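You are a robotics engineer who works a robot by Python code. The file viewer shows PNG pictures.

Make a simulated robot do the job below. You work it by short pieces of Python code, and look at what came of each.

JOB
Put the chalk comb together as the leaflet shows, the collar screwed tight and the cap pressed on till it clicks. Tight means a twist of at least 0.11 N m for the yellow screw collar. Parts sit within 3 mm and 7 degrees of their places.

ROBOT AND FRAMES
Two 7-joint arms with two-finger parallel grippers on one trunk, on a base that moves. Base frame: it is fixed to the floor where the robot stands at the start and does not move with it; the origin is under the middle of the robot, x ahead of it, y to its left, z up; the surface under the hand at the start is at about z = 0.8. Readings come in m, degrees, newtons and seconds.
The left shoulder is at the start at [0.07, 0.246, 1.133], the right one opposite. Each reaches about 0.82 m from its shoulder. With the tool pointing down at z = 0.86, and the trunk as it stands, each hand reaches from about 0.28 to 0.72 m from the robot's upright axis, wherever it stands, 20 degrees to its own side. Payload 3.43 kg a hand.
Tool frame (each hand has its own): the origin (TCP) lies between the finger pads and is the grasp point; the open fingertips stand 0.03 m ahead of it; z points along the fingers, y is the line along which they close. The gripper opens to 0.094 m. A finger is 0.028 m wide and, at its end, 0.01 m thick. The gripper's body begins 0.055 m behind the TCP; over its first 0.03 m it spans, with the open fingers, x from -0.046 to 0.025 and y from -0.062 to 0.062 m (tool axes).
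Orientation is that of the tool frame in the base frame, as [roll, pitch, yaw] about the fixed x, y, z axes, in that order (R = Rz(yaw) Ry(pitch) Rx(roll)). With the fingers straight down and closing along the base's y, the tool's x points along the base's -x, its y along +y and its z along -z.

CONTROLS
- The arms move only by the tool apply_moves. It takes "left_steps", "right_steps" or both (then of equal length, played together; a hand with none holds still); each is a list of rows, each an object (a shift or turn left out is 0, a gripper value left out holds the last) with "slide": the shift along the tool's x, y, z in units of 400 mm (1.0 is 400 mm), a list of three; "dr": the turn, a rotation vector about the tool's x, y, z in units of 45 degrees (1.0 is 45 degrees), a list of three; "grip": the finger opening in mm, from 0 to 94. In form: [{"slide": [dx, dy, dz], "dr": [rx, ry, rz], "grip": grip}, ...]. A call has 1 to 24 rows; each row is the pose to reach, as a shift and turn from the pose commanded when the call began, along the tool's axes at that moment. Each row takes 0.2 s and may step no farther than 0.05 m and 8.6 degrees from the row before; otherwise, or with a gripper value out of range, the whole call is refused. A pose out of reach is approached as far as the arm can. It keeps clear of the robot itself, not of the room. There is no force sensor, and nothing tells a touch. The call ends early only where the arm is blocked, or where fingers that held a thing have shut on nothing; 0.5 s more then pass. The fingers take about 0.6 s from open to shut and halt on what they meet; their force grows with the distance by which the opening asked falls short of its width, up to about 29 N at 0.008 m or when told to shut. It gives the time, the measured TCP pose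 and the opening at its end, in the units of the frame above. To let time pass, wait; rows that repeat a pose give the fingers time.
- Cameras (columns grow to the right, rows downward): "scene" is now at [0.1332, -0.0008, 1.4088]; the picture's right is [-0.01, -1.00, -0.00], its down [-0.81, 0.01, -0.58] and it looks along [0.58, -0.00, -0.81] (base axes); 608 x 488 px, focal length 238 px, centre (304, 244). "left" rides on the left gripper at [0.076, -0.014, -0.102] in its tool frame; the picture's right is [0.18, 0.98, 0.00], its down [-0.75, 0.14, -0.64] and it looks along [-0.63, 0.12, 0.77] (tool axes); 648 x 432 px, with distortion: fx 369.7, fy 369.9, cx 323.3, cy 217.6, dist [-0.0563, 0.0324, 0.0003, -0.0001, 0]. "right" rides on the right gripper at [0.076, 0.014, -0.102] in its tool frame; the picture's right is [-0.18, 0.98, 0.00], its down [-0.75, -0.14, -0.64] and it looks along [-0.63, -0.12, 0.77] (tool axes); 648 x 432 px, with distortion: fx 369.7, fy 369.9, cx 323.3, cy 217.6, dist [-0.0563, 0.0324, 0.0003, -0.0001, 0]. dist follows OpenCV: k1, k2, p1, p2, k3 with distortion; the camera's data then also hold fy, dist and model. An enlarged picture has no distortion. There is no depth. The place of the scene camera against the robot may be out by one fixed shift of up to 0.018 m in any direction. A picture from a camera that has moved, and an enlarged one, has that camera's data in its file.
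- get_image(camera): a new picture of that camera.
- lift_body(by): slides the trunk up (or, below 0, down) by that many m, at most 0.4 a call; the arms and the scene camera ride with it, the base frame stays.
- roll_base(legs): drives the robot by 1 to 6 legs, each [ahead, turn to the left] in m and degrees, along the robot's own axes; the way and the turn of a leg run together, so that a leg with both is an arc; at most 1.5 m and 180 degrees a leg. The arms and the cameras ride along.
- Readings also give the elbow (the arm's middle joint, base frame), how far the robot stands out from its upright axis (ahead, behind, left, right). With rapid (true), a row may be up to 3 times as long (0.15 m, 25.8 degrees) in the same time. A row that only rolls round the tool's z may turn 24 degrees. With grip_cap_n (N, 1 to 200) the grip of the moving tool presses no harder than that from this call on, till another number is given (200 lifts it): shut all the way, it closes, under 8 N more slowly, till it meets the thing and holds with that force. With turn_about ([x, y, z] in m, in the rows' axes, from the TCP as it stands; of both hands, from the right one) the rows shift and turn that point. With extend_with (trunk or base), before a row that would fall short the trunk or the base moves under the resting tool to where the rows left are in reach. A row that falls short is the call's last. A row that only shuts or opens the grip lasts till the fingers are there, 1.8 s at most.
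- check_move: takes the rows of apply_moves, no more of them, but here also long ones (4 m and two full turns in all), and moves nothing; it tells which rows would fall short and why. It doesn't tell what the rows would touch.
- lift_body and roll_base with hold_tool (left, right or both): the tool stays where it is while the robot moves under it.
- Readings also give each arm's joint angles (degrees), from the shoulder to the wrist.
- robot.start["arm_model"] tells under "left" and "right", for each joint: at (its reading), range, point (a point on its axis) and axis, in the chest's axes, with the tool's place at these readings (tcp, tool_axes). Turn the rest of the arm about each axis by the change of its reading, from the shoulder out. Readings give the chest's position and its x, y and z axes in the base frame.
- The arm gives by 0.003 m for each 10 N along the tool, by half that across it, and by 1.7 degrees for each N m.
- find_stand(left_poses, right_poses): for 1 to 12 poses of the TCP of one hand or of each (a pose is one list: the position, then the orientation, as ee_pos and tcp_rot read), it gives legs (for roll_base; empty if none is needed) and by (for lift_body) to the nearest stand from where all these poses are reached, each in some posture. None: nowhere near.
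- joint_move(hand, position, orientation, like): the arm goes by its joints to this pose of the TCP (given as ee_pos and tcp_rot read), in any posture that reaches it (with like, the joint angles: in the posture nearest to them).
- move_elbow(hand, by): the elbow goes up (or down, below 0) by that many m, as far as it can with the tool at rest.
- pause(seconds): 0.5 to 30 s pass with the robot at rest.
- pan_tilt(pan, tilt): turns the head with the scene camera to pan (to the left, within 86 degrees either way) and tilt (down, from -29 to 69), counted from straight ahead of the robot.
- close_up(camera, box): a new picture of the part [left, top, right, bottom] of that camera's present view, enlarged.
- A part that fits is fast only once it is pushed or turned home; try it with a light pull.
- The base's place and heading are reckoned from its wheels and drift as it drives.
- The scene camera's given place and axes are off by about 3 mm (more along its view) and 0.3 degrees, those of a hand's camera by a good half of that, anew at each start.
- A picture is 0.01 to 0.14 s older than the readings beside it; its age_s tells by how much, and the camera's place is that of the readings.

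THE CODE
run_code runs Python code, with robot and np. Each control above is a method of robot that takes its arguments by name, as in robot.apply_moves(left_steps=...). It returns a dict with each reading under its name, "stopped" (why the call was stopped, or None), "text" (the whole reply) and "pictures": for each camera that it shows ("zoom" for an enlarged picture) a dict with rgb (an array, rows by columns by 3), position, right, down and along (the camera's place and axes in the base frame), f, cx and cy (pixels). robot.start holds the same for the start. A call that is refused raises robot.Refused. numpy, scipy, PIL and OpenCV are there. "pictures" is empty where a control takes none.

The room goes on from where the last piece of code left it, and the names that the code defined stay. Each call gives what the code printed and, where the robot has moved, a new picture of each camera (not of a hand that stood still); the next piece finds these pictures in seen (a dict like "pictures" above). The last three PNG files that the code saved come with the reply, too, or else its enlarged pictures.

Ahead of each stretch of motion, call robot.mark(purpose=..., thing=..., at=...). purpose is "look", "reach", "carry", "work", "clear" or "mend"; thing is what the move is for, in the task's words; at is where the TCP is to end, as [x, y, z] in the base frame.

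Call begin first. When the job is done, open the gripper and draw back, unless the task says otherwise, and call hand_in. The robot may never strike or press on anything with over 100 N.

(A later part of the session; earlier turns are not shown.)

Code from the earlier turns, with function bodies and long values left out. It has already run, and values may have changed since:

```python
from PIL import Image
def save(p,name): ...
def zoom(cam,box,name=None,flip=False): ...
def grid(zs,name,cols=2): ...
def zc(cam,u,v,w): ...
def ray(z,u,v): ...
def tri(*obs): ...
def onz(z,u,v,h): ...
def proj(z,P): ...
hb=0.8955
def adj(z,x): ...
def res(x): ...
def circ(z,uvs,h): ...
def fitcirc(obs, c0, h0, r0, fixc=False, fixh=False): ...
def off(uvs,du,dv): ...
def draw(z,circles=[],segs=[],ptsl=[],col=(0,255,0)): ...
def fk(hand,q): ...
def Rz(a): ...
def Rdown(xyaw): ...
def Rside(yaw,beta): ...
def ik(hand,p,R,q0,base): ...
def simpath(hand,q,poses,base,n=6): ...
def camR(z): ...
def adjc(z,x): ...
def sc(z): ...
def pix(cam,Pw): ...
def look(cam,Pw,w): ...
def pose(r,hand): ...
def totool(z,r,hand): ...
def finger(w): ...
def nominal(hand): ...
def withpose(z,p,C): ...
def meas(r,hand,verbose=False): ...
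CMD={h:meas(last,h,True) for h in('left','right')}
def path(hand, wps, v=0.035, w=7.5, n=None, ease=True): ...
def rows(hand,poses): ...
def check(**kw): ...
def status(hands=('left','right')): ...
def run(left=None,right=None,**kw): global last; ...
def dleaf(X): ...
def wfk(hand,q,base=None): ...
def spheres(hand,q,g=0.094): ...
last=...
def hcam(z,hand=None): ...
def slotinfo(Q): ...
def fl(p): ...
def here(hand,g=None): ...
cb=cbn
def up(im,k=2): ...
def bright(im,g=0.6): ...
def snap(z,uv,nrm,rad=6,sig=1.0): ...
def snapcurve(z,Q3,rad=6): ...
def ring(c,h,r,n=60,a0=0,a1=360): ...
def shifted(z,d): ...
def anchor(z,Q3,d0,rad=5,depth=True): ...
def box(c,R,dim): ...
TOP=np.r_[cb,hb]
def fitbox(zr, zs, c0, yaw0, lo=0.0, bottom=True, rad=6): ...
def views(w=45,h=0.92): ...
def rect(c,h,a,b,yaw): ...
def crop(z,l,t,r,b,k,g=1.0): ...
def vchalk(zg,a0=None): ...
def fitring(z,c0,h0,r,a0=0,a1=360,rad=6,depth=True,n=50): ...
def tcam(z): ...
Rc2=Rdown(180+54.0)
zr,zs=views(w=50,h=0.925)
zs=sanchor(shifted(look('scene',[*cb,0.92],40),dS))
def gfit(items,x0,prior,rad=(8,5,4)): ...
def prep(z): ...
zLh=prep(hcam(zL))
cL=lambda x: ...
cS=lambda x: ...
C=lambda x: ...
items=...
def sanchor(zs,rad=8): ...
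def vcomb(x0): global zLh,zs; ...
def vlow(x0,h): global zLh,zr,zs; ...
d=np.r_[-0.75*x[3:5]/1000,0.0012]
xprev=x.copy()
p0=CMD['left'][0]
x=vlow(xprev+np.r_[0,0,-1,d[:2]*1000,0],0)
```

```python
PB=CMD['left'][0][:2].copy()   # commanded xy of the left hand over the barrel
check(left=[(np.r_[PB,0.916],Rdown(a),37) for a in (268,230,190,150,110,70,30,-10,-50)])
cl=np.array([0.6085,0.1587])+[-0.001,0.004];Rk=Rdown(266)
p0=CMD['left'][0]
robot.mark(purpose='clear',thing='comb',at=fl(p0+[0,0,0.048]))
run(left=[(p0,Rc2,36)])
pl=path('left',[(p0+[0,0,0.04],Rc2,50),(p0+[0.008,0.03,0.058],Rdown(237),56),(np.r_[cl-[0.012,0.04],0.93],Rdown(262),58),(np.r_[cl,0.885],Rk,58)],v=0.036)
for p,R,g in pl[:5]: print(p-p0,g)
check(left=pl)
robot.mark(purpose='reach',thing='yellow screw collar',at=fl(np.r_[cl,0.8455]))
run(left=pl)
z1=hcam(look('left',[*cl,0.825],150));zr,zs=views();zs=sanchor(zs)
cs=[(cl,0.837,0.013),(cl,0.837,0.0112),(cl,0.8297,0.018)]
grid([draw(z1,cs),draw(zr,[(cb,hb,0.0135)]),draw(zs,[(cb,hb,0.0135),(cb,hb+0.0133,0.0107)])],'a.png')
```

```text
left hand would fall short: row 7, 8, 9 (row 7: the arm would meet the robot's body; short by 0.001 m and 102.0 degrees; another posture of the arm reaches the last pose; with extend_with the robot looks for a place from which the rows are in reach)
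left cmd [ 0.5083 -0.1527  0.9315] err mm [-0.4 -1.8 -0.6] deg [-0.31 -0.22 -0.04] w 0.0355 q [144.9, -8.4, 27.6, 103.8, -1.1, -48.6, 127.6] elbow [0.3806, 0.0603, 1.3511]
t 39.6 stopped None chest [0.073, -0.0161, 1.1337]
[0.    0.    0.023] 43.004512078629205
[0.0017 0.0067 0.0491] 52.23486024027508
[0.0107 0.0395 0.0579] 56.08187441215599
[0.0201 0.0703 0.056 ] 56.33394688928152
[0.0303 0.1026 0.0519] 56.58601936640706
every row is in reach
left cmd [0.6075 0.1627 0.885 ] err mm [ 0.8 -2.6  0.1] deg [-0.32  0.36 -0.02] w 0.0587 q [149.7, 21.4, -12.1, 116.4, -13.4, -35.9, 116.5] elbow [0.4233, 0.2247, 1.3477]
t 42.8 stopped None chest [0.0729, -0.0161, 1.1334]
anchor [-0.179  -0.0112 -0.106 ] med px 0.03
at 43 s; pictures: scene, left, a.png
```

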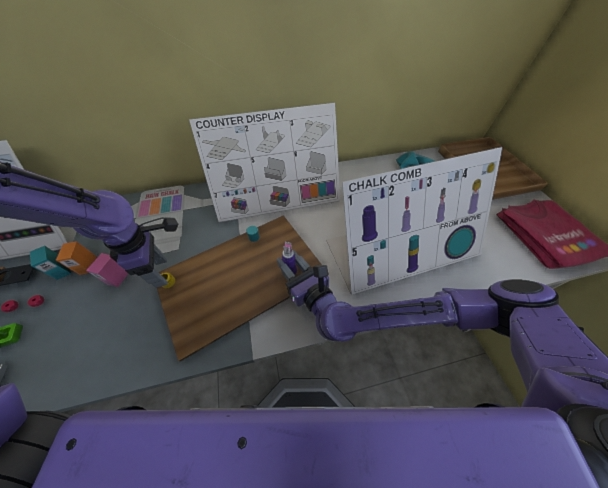

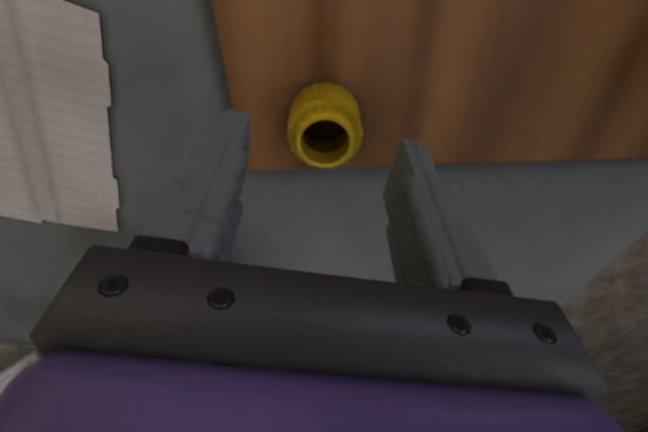

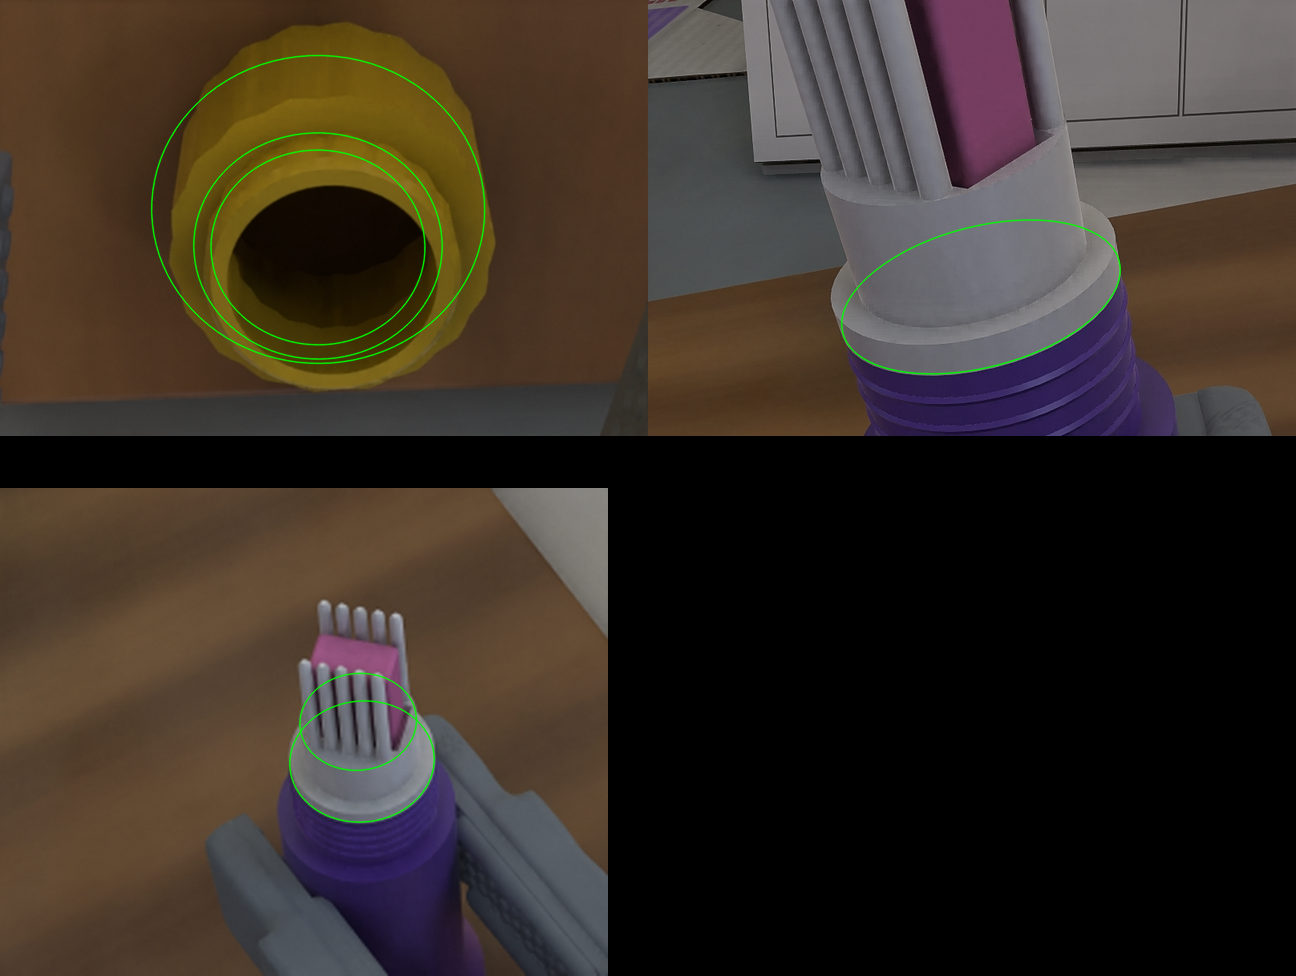

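```python
prep(z1)
c_=circ(z1,[(228,283),(438,275),(333,185),(333,374)],0.837);print(c_)
X=fitring(z1,c_[0][:2],0.837,c_[0][2],depth=False,rad=4);print(X,X-CMD['left'][0])
pk=np.r_[X[:2],0.8455]
pl=path('left',[(pk+[0,0,0.02],Rk,54),(pk,Rk,48)],v=0.015)
run(left=pl)
z1=prep(hcam(look('left',[*pk[:2],0.828],190)))
X=fitring(z1,pk[:2],0.837,c_[0][2],depth=False,rad=12);print(X,Rk.T@(X-pk))
save({'rgb':up(draw(z1,[(pk[:2],0.837,0.0112),(pk[:2],0.8297,0.018)]))},'a.png')
```

```text
(array([0.6054, 0.1663, 0.0112]), np.float64(1.4682358070384344e-05))
anchor [-0.1198 -0.0153  0.0104] med px 0.04
[0.6056 0.1663 0.837 ] [-0.0019  0.0036 -0.048 ]
left cmd [0.6056 0.1663 0.8455] err mm [ 1.8 -1.8 -0.6] deg [-0.02 -0.16 -0.09] w 0.0498 q [142.6, 21.6, -11.9, 115.3, -15.5, -28.7, 114.6] elbow [0.4506, 0.2141, 1.3264]
t 44.0 stopped None chest [0.0732, -0.0161, 1.1323]
anchor [ 0.4095  0.5327 -0.6265] med px 0.25
[0.6051 0.1658 0.8376] [0.0006 0.0004 0.0079]
at 44 s; pictures: scene, left, a.png
```

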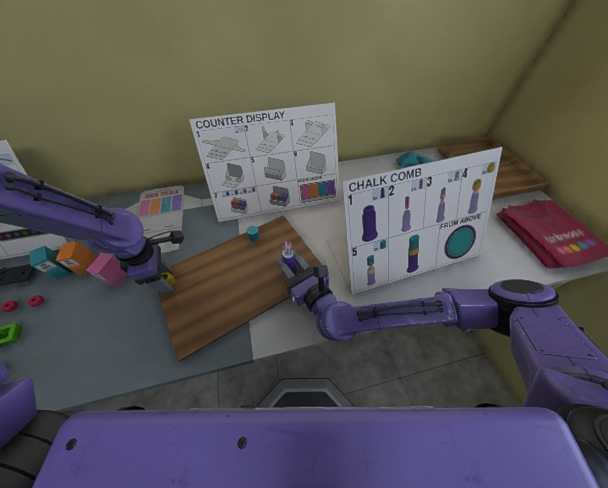

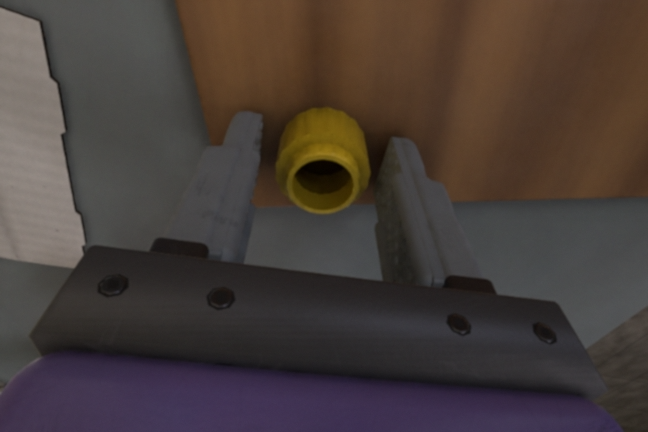

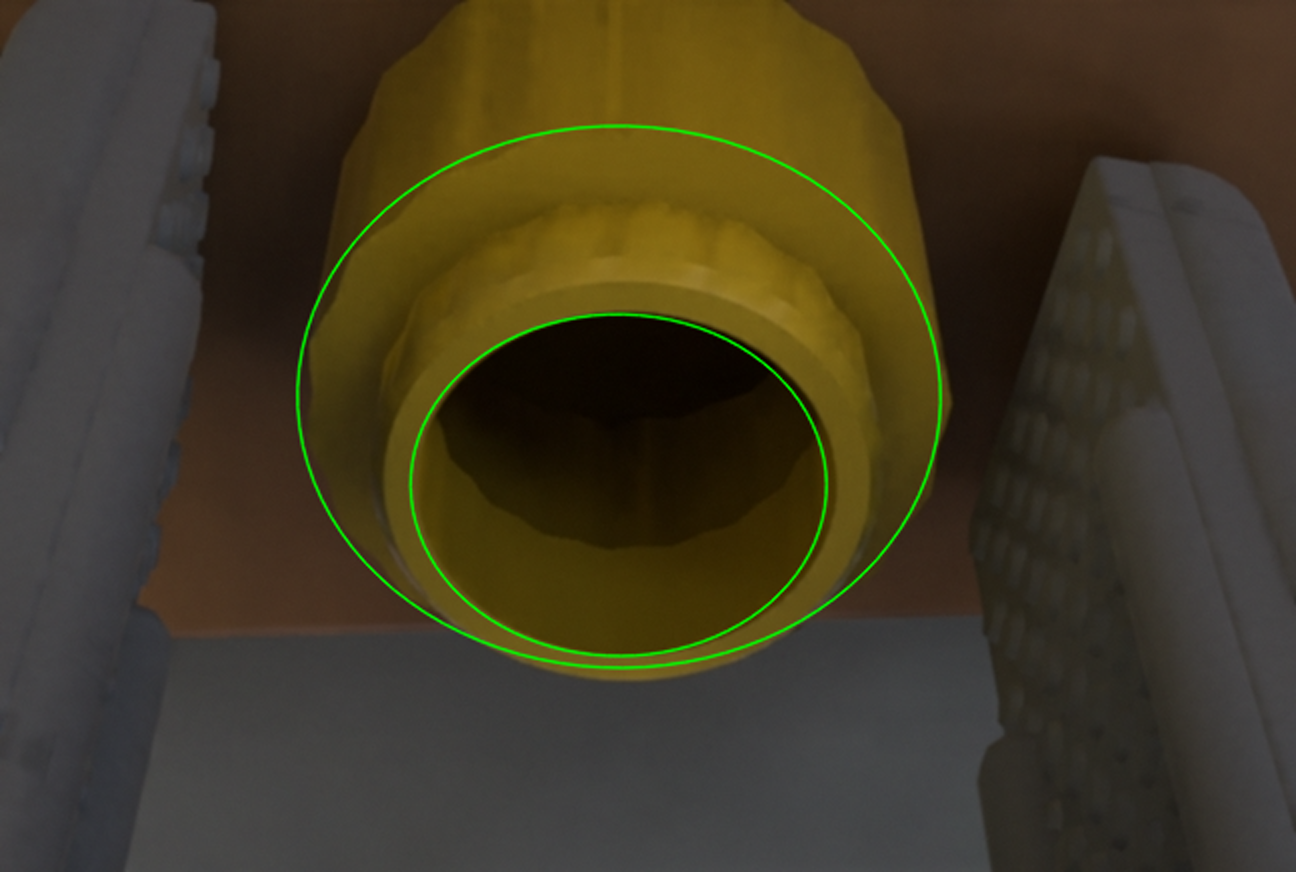

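```python
run(left=[here('left',0)],grip_cap_n=14)
assert 0.033<last['left_gripper_width']<0.039
z1=prep(hcam(look('left',[*pk[:2],0.826],210)));zk0=z1
X=fitring(z1,pk[:2],0.8374,0.0112,depth=False,rad=12);KT=Rk.T@(X-pk);print('collar top in tool',KT)
Rk2=Rdown(268);pa=np.r_[PB,0.976]
pl=path('left',[(pk+[-0.003,-0.01,0.04],Rk),(np.r_[PB+[0.015,0.05],0.982],Rk2),(pa,Rk2)],v=0.036)
check(left=pl)
robot.mark(purpose='carry',thing='yellow screw collar',at=fl(np.r_[PB,0.92]))
run(left=pl)
zLh=prep(hcam(look('left',CMD['left'][0]-[0,0,0.04],230)));zr,zs=views(w=50,h=0.925);zs=sanchor(zs)
Ck=np.r_[cb,0.941]
cs=[(cb,hb,0.0135),(cb,hb-0.0155,0.0168),(Ck,Ck[2],0.018),(Ck,Ck[2]+0.0275,0.0112)]
grid([draw(shifted(zLh,np.r_[cb-PB,-0.001]),cs),draw(zs,cs)],'a.png')
```

```text
left cmd [0.6056 0.1663 0.8455] err mm [ 1.1 -2.3 -0.6] deg [-0.07 -0.16 -0.03] w 0.0349 q [142.6, 21.7, -11.9, 115.3, -15.4, -28.7, 114.5] elbow [0.4476, 0.2111, 1.3255]
t 45.3 stopped None chest [0.0732, -0.0161, 1.1323]
anchor [ 0.2493  0.5346 -0.2817] med px 0.59
collar top in tool [0.0006 0.0002 0.0078]
every row is in reach
left cmd [ 0.5083 -0.1527  0.976 ] err mm [ 0.2 -1.7 -4.9] deg [-0.03  0.01  0.03] w 0.0352 q [152.3, -12.6, 24.9, 102.9, 13.1, -54.8, 154.5] elbow [0.3427, 0.0549, 1.3704]
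t 48.3 stopped None chest [0.0731, -0.0161, 1.1323]
anchor [-0.0743 -0.4537  0.0334] med px 0.2
at 48 s; pictures: scene, left, a.png
```

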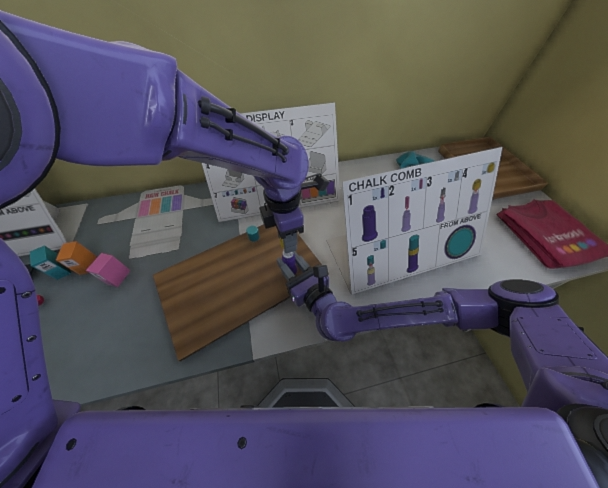

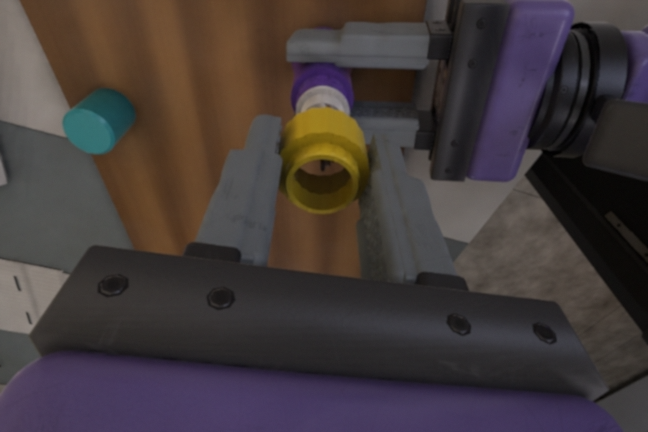

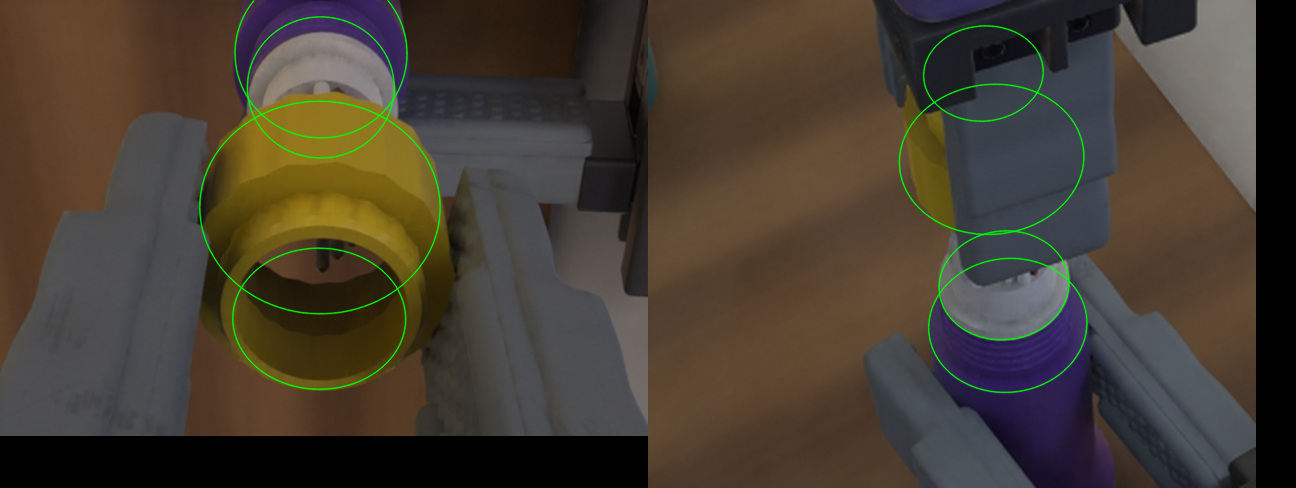

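```python
def sil(z,c,z0,z1_,r,side,n=10):
    v=np.array(c[:2])-z['position'][:2];D_=np.linalg.norm(v);a=np.arctan2(v[1],v[0])+side*(np.pi/2+np.arcsin(r/D_))
    return np.stack([np.full(n,c[0]+r*np.cos(a)),np.full(n,c[1]+r*np.sin(a)),np.linspace(z0,z1_,n)],1)
zLh=prep(hcam(look('left',CMD['left'][0]-[0,0,0.048],250)));prep(zs)
c_=circ(zLh,[(250,95),(397,95),(322,31)],hb)
items2=[(cL,lambda x:ring(cb,hb,0.0135,24,190,350)),(cL,lambda x:ring(cb,hb-0.016,0.017,8,-15,15)),(cL,lambda x:ring(cb,hb-0.016,0.017,8,170,195)),
 (cL,lambda x:ring(C(x),C(x)[2]+0.0275,0.0112,50)),(cS,lambda x:sil(zs,C(x),C(x)[2]+0.004,C(x)[2]+0.018,0.0179,1))]
def prior2(x):
    p,R=CMD['left'];t=R.T@(C(x)+[0,0,0.0275]-p-x[:3]/1000)
    return np.array([(x[2]-ez)/1.0,(t[2]-KT[2])*1000/0.7])*2
ez=-5.8
p,R=CMD['left'];D0=np.array([5.0,-3.2,ez]);c0=(p+D0/1000+R@KT-[0,0,0.0275]-TOP)*1000
x=gfit(items2,np.r_[D0,c0],prior2,rad=(12,6,4));print(x)
def dcol(x): 
    cs=[(cb,hb,0.0135),(cb,hb-0.016,0.017),(C(x),C(x)[2],0.018),(C(x),C(x)[2]+0.0275,0.0112)]
    Image.fromarray(np.hstack([draw(crop(cL(x),180,0,470,436,2,0.7),cs),draw(crop(zs,220,0,490,436,2,0.7),cs),draw(crop(zr,100,0,540,436,2,0.7),cs)])).save('a.png')
dcol(x)
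```

```text
med px 0.3 sd [0.07 0.16 0.47 0.08 0.08 0.32]
[ 5.0391 -2.3923 -5.1683  0.1718 -2.0531 40.5456]
at 48 s; pictures: a.png
```

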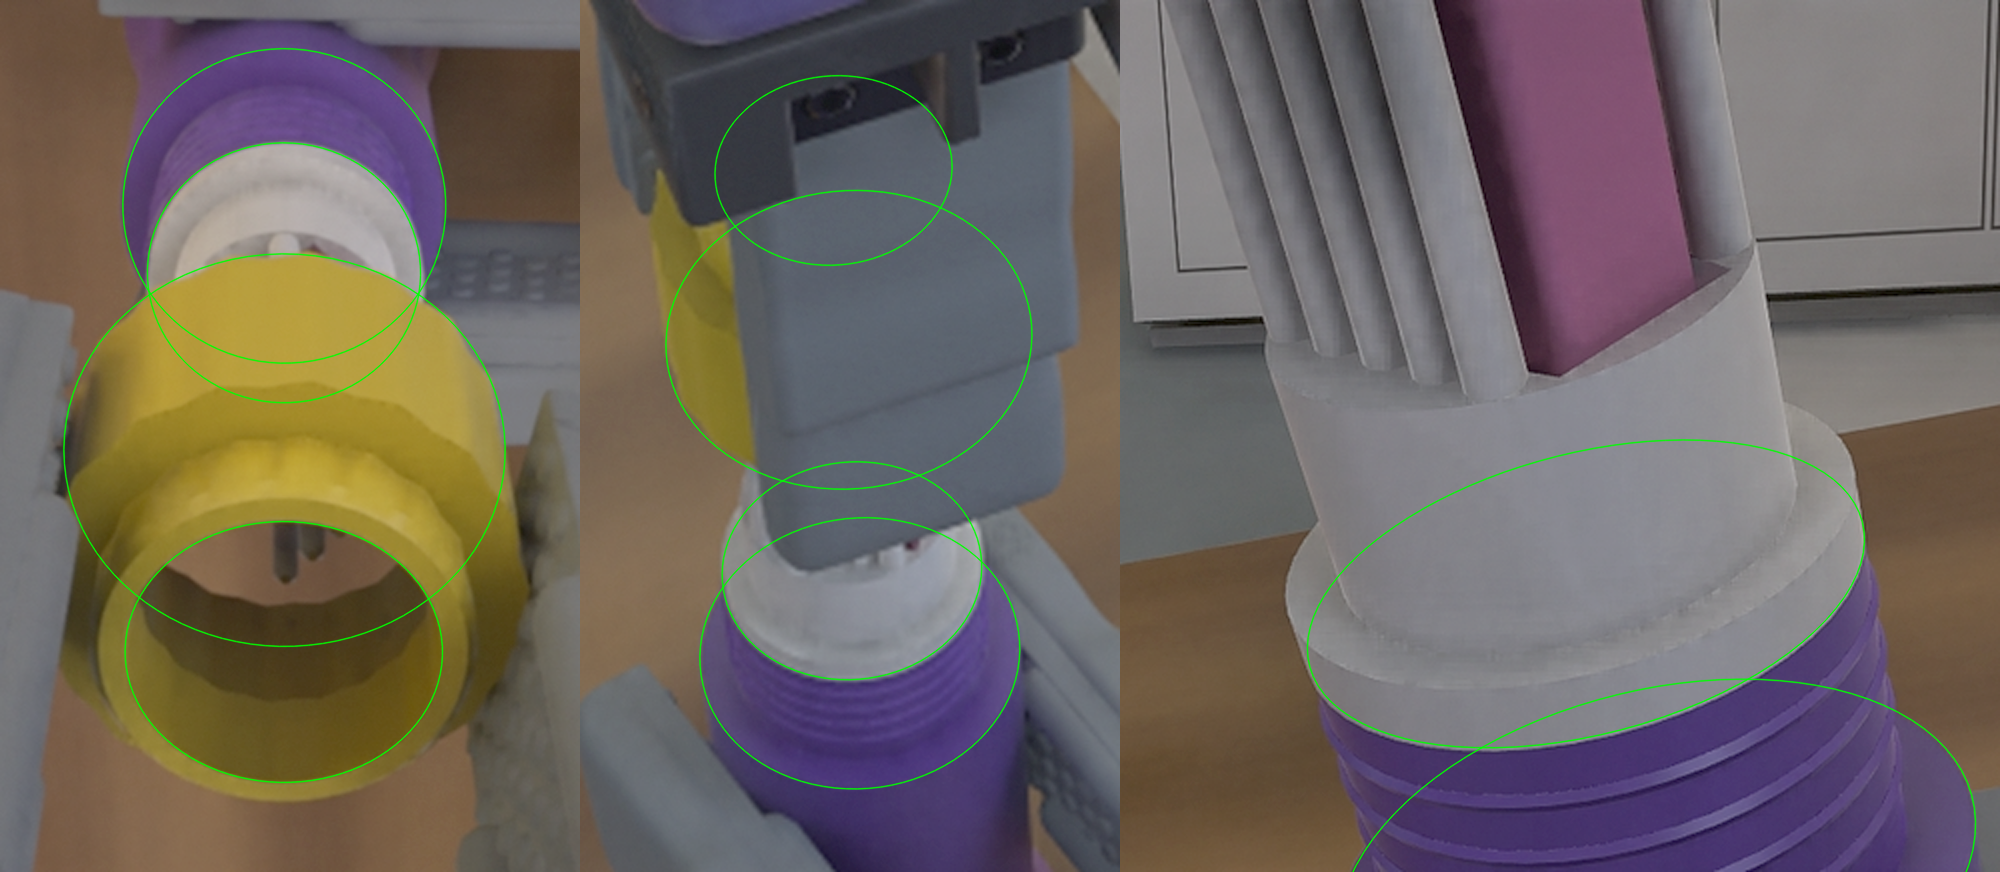

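```python
def vcol(xp,useR=True,rad=(14,6,4)):
    global zLh,zs,zr,ez
    zLh=prep(hcam(look('left',CMD['left'][0]-[0,0,0.04],250)));zr,zs=views(w=50,h=0.915);prep(zr);prep(zs)
    p,R=CMD['left'];ez=(meas(last,'left')[0][2]-p[2])*1000-0.7
    D0=np.r_[xp[:2],ez];c0=(p+D0/1000+R@KT-[0,0,0.0275]-TOP)*1000
    it=items2[1:4]
    if c0[2]>14: it=it+[(cL,lambda x:ring(cb,hb,0.0135,24,225,315))]
    if useR: it=it+[(lambda x:zr,lambda x:sil(zr,C(x),C(x)[2]+0.001,min(C(x)[2]+0.015,hb+0.022),0.0179,1))]
    else: it=it+[items2[4]];zs=prep(sanchor(zs))
    x=gfit(it,np.r_[D0,c0],prior2,rad=rad);print(x);dcol(x);return x
p0=CMD['left'][0];t=np.r_[p0[:2]+[-0.0002,0.0013],0.959]
run(left=[(np.r_[t[:2],z],Rk2,None) for z in(0.973,0.968,0.963,0.959)])
x=vcol(x,useR=False)
```

```text
left cmd [ 0.5081 -0.1514  0.959 ] err mm [ 0.8 -0.8  0.1] deg [-0.04  0.03  0.1 ] w 0.0352 q [151.3, -13.0, 24.3, 103.7, 12.5, -52.6, 153.6] elbow [0.3517, 0.0499, 1.3649]
t 49.6 stopped None chest [0.0731, -0.0162, 1.1323]
anchor [-0.1555 -0.1367 -0.0704] med px 0.24
med px 0.26 sd [0.06 0.14 0.39 0.07 0.07 0.27]
[ 5.3778  0.0225  0.1187  0.3006  1.6974 28.7838]
at 50 s; pictures: scene, left, a.png
```

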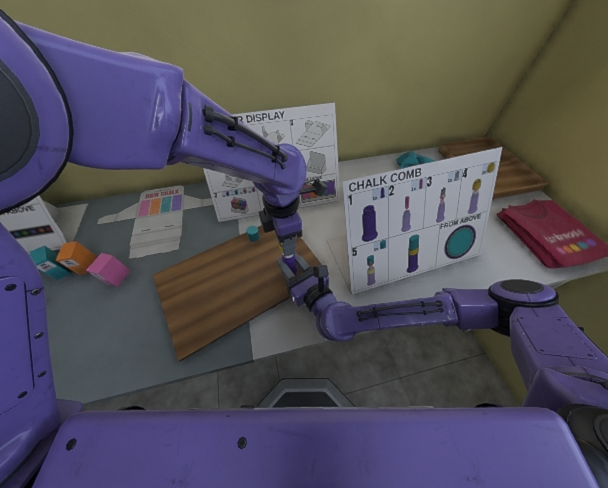

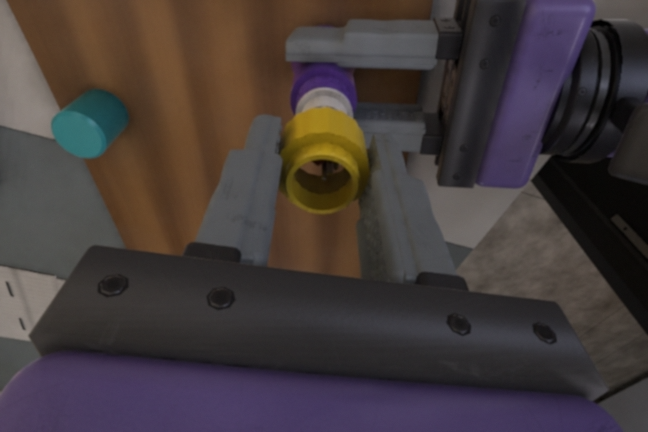

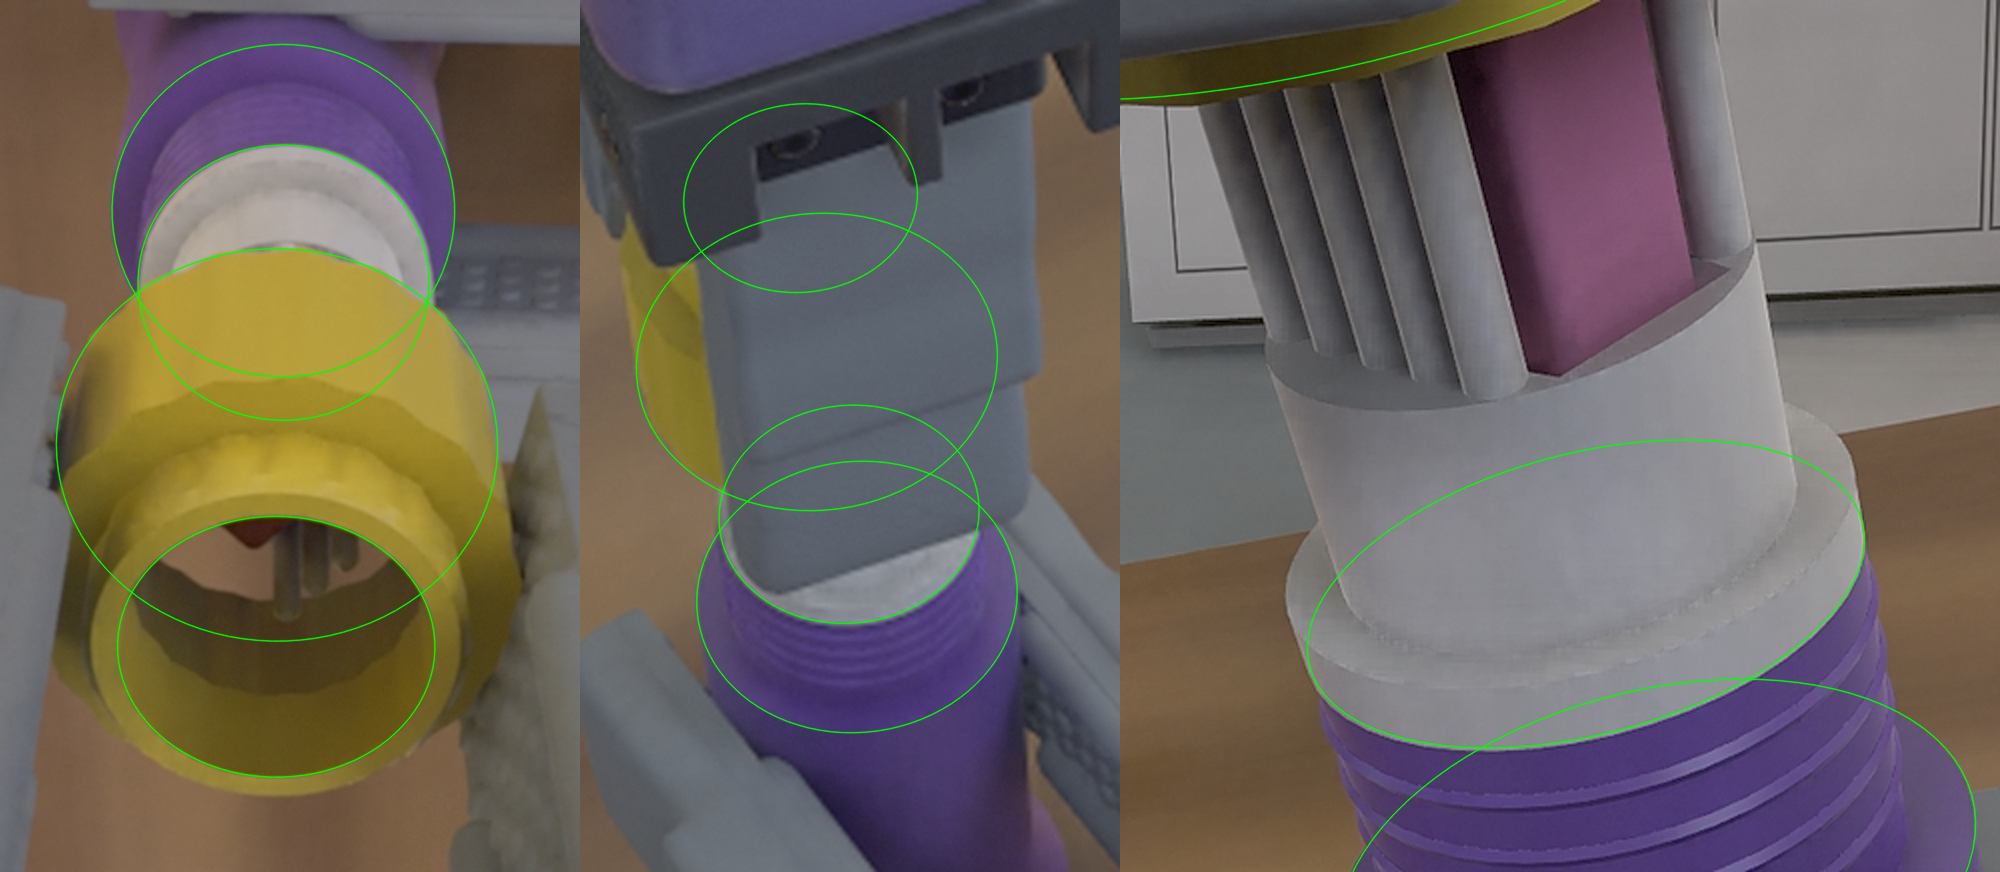

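```python
p0=CMD['left'][0];t=p0[:2]+[-0.00035,-0.0014]
run(left=[(np.r_[t,z],Rk2,None) for z in(0.956,0.953)])
x=vcol(x,useR=False)
```

```text
left cmd [ 0.5077 -0.1528  0.953 ] err mm [ 0.3 -1.2  1. ] deg [-0.02  0.01  0.13] w 0.0352 q [150.5, -13.5, 24.2, 103.3, 12.4, -51.9, 153.5] elbow [0.3528, 0.0479, 1.3604]
t 50.4 stopped None chest [0.073, -0.0162, 1.1323]
anchor [-0.0675 -0.448   0.0363] med px 0.24
med px 0.25 sd [0.07 0.14 0.37 0.08 0.07 0.25]
[ 5.78   -0.6072  0.6723  0.373  -0.3665 23.4017]
at 50 s; pictures: scene, left, a.png
```

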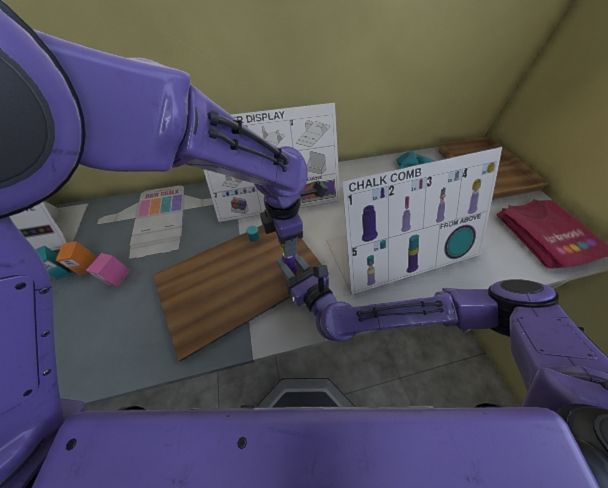

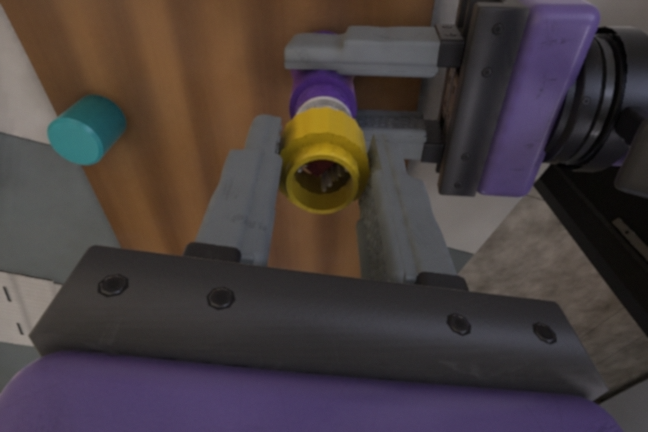

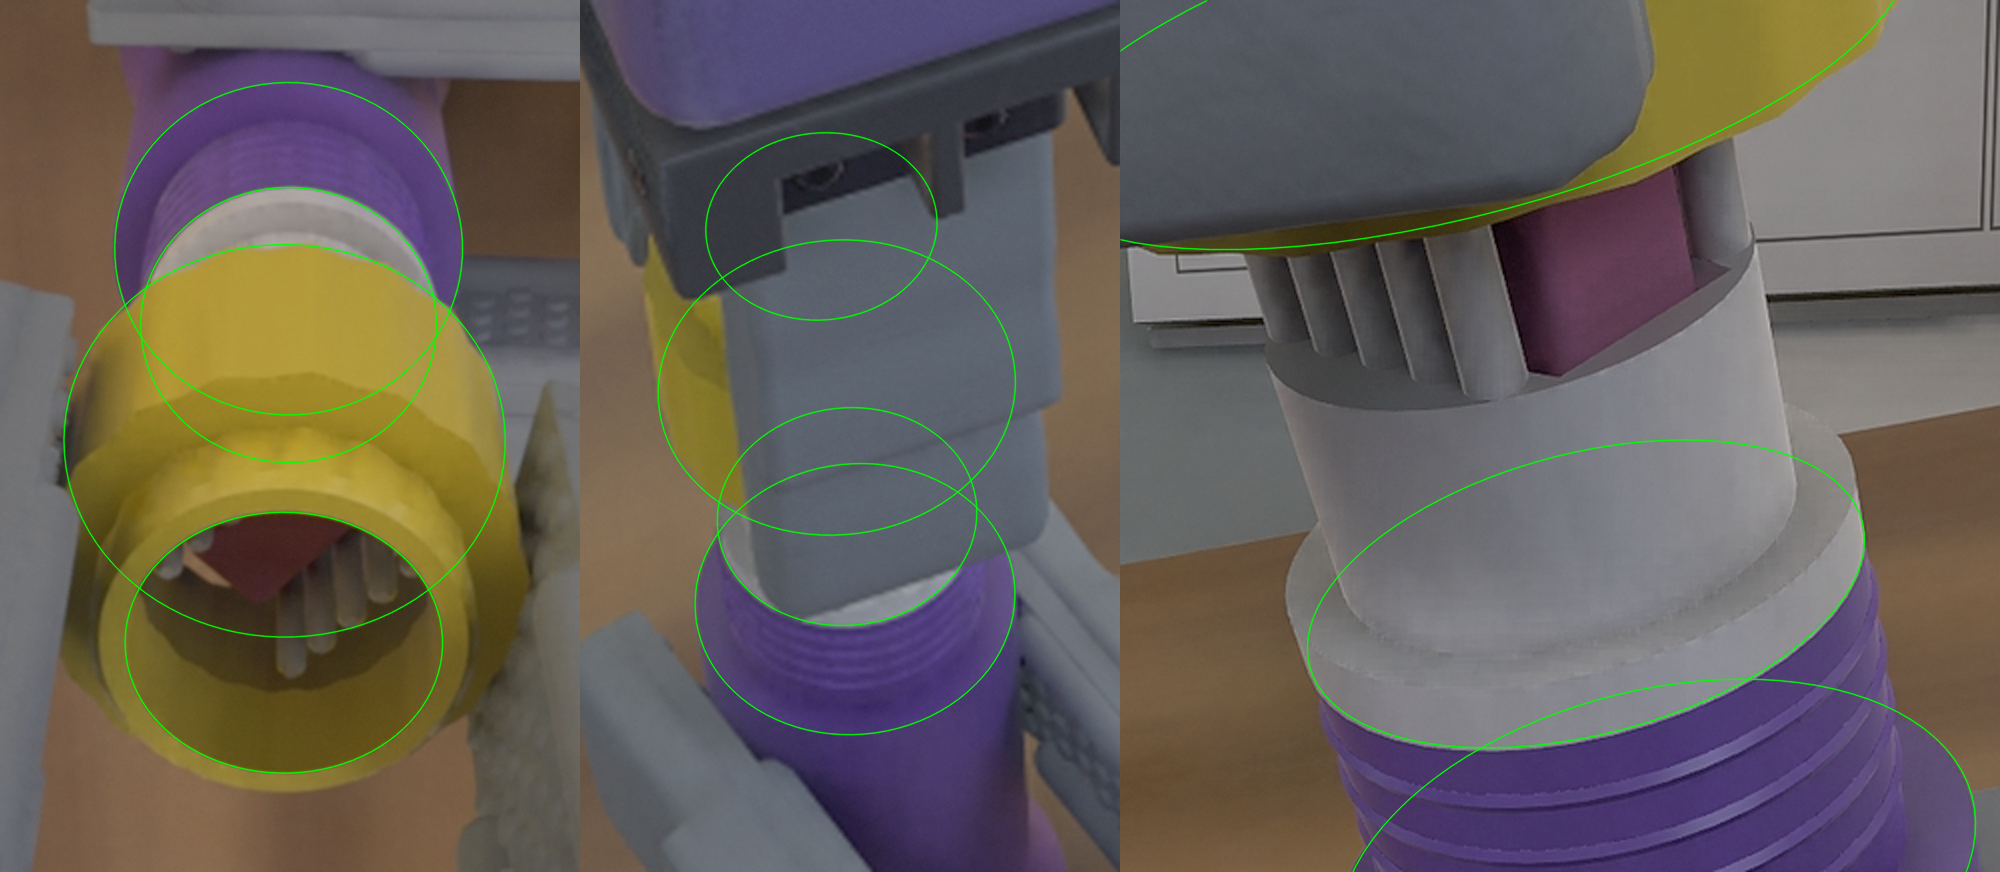

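```python
p0=CMD['left'][0];t=p0[:2]+[-0.0004,0.0001]
run(left=[(np.r_[t,z],Rk2,None) for z in(0.950,0.946,0.942,0.938,0.9355)])
x=vcol(x,useR=True)
```

```text
left cmd [ 0.5073 -0.1527  0.9355] err mm [-0.1 -0.4  2. ] deg [-0.02  0.06  0.02] w 0.0352 q [148.6, -14.6, 23.7, 103.6, 11.9, -49.1, 152.6] elbow [0.3564, 0.0384, 1.3535]
t 51.7 stopped None chest [0.073, -0.0163, 1.1323]
med px 0.78 sd [0.12 0.22 0.76 0.13 0.08 0.77]
[ 6.2154 -0.6665 -4.4539  0.43    0.2101 -0.0927]
at 52 s; pictures: scene, left, a.png
```

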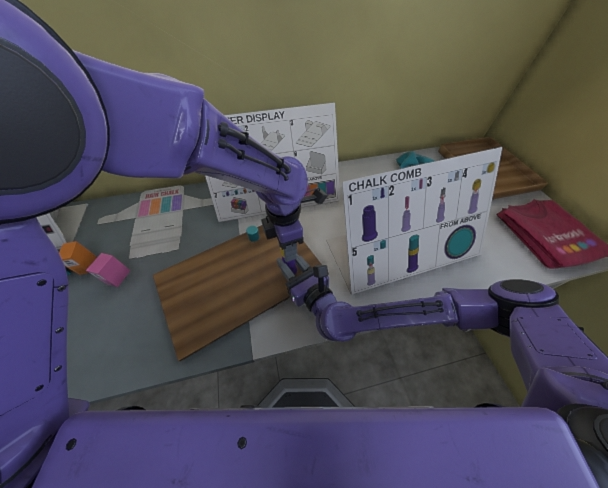

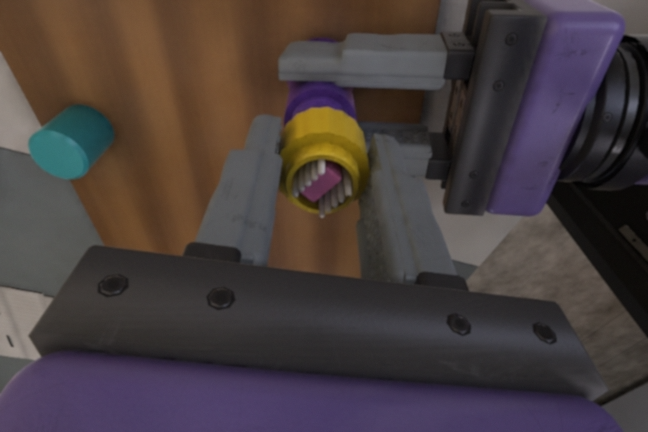

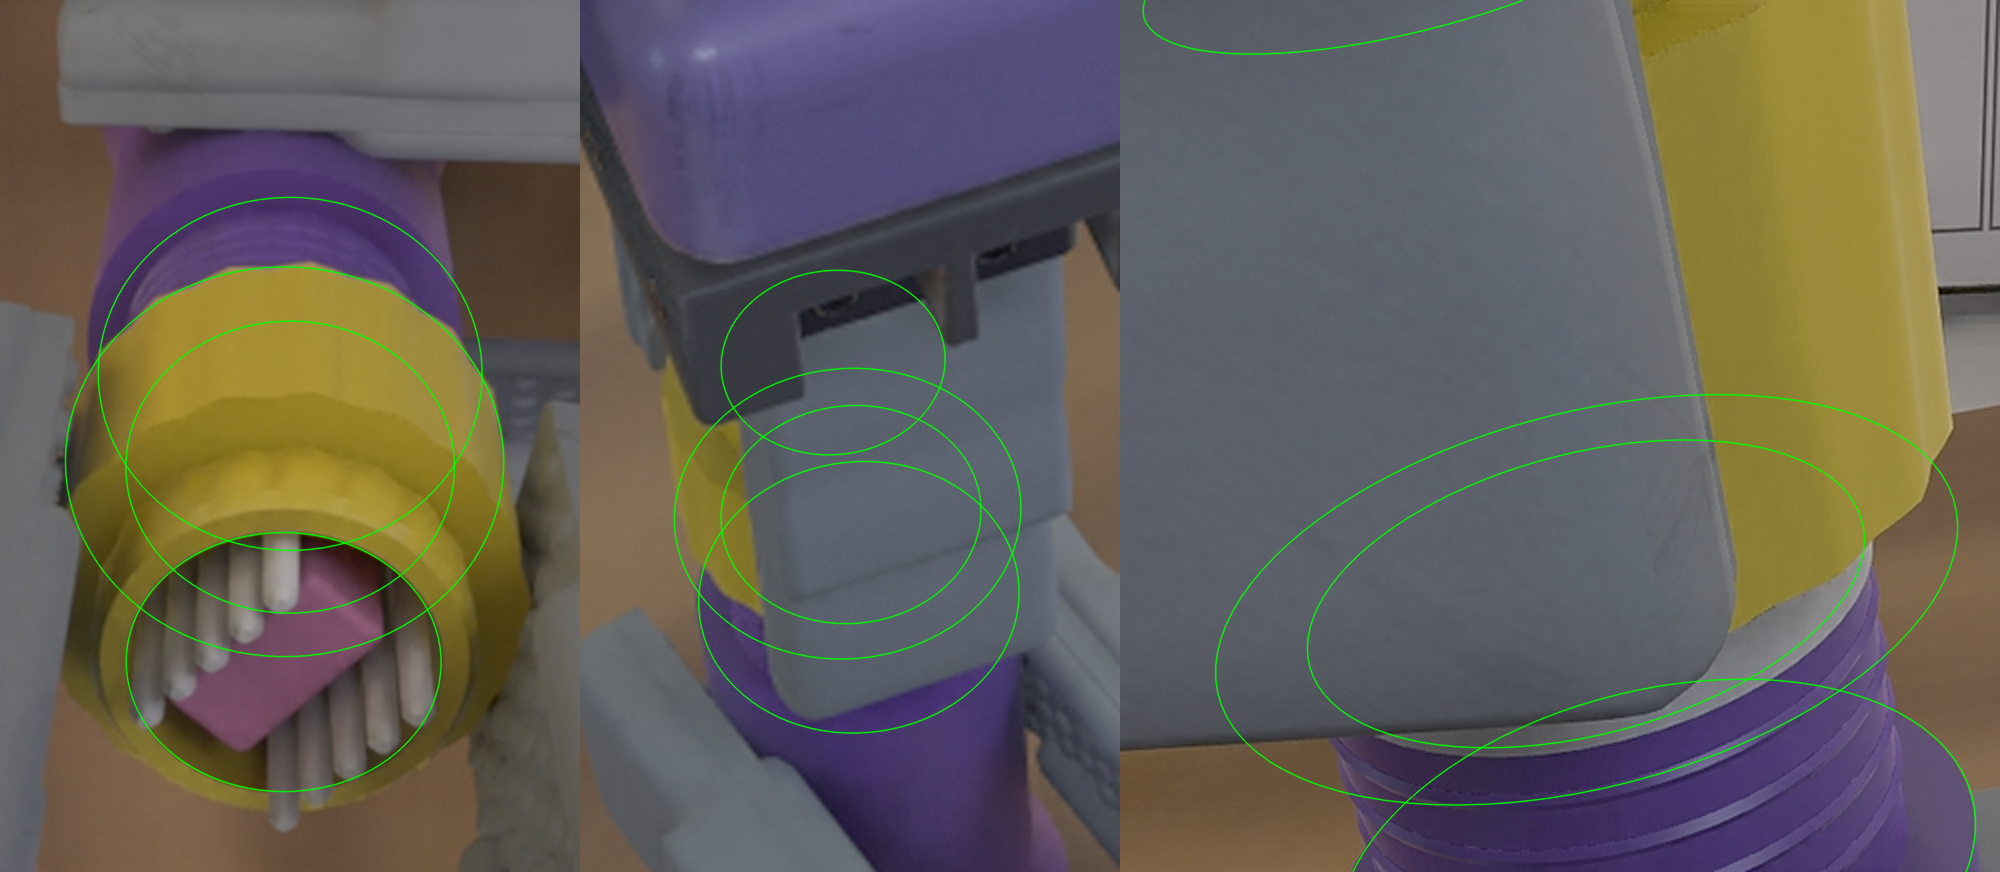

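```python
def vcol2(x0,flange=True,aR=(235,262)):
    global zLh,zs,zr,ez
    zLh=prep(hcam(look('left',CMD['left'][0]-[0,0,0.04],250)));zr,zs=views(w=50,h=0.915);prep(zr);prep(zs)
    p,R=CMD['left'];ez=x0[2];yw=np.degrees(np.arctan2(R[1,0],R[0,0]))
    c0=(p+np.array(x0[:3])/1000+R@KT-[0,0,0.0275]-TOP)*1000
    cR=lambda x:zr
    it=[(cL,lambda x:ring(cb,hb-0.016,0.017,30,yw-70,yw+70)),items2[3],(cR,lambda x:sil(zr,C(x),C(x)[2]+0.002,C(x)[2]+0.015,0.0179,-1)),(cR,lambda x:ring(C(x),C(x)[2]-0.0005,0.0179,14,*aR))]
    x=gfit(it,np.r_[x0[:3],c0],prior2,rad=(14,6,4));print(x)
    if flange:
        f=gfit([(cR,lambda f:ring(cb+f/1000,hb,0.0135,30,170,280))],[0,0],lambda f:f*0.01);print('flange',f)
    dcol(x);return x
x=vcol2([5.8,-0.5,0.0])
status(['right'])
```

```text
med px 0.32 sd [0.06 0.1  0.2  0.08 0.03 0.07]
[ 4.808  -0.7748  1.3791 -0.9505 -0.3798  6.44  ]
med px 0.04 sd [0.04 0.04]
flange [-0.7671 -0.4785]
right cmd [ 0.4964 -0.1569  0.8594] err mm [-1.   0.2  0.8] deg [-0.14  0.02 -0.22] w 0.0324 q [56.0, 34.5, 75.9, 117.9, -59.2, 68.3, 82.1] elbow [0.1718, -0.4777, 0.9837]
t 51.7 stopped None chest [0.073, -0.0163, 1.1323]
at 52 s; pictures: a.png
```

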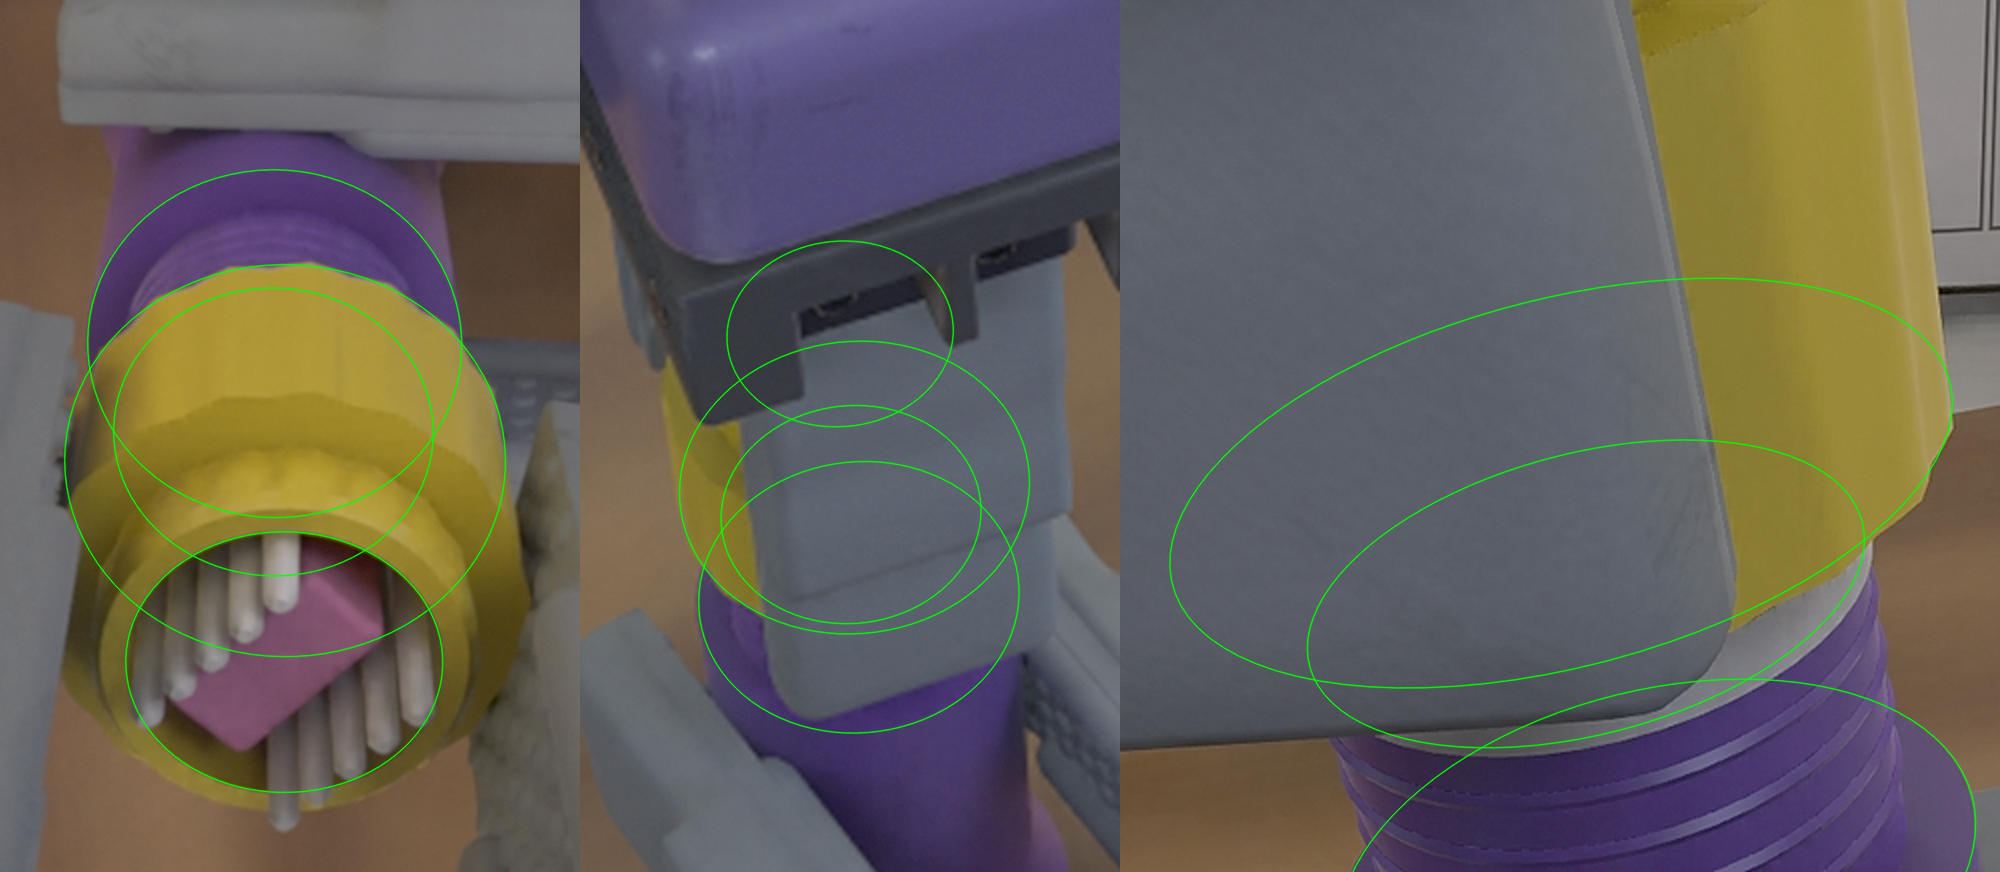

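```python
p0=CMD['left'][0];t=p0[:2]+[0.0007,0.0003]
run(left=[(np.r_[t,z],Rk2,None) for z in(0.935,0.9332)])
x=vcol2(x[:3]+[0,0,-0.5])
```

```text
left cmd [ 0.508  -0.1524  0.9332] err mm [-0.3 -1.   0.2] deg [-0.01  0.06  0.14] w 0.0352 q [148.2, -14.7, 23.5, 103.6, 11.7, -48.6, 152.3] elbow [0.3548, 0.0393, 1.3514]
t 52.5 stopped None chest [0.073, -0.0163, 1.1323]
med px 0.27 sd [0.06 0.1  0.2  0.07 0.03 0.07]
[ 4.7776 -0.5333  0.5322 -0.3191  0.1974  3.2975]
med px 1.85 sd [0.09 0.06]
flange [-0.6043 -0.0848]
at 52 s; pictures: scene, left, a.png
```

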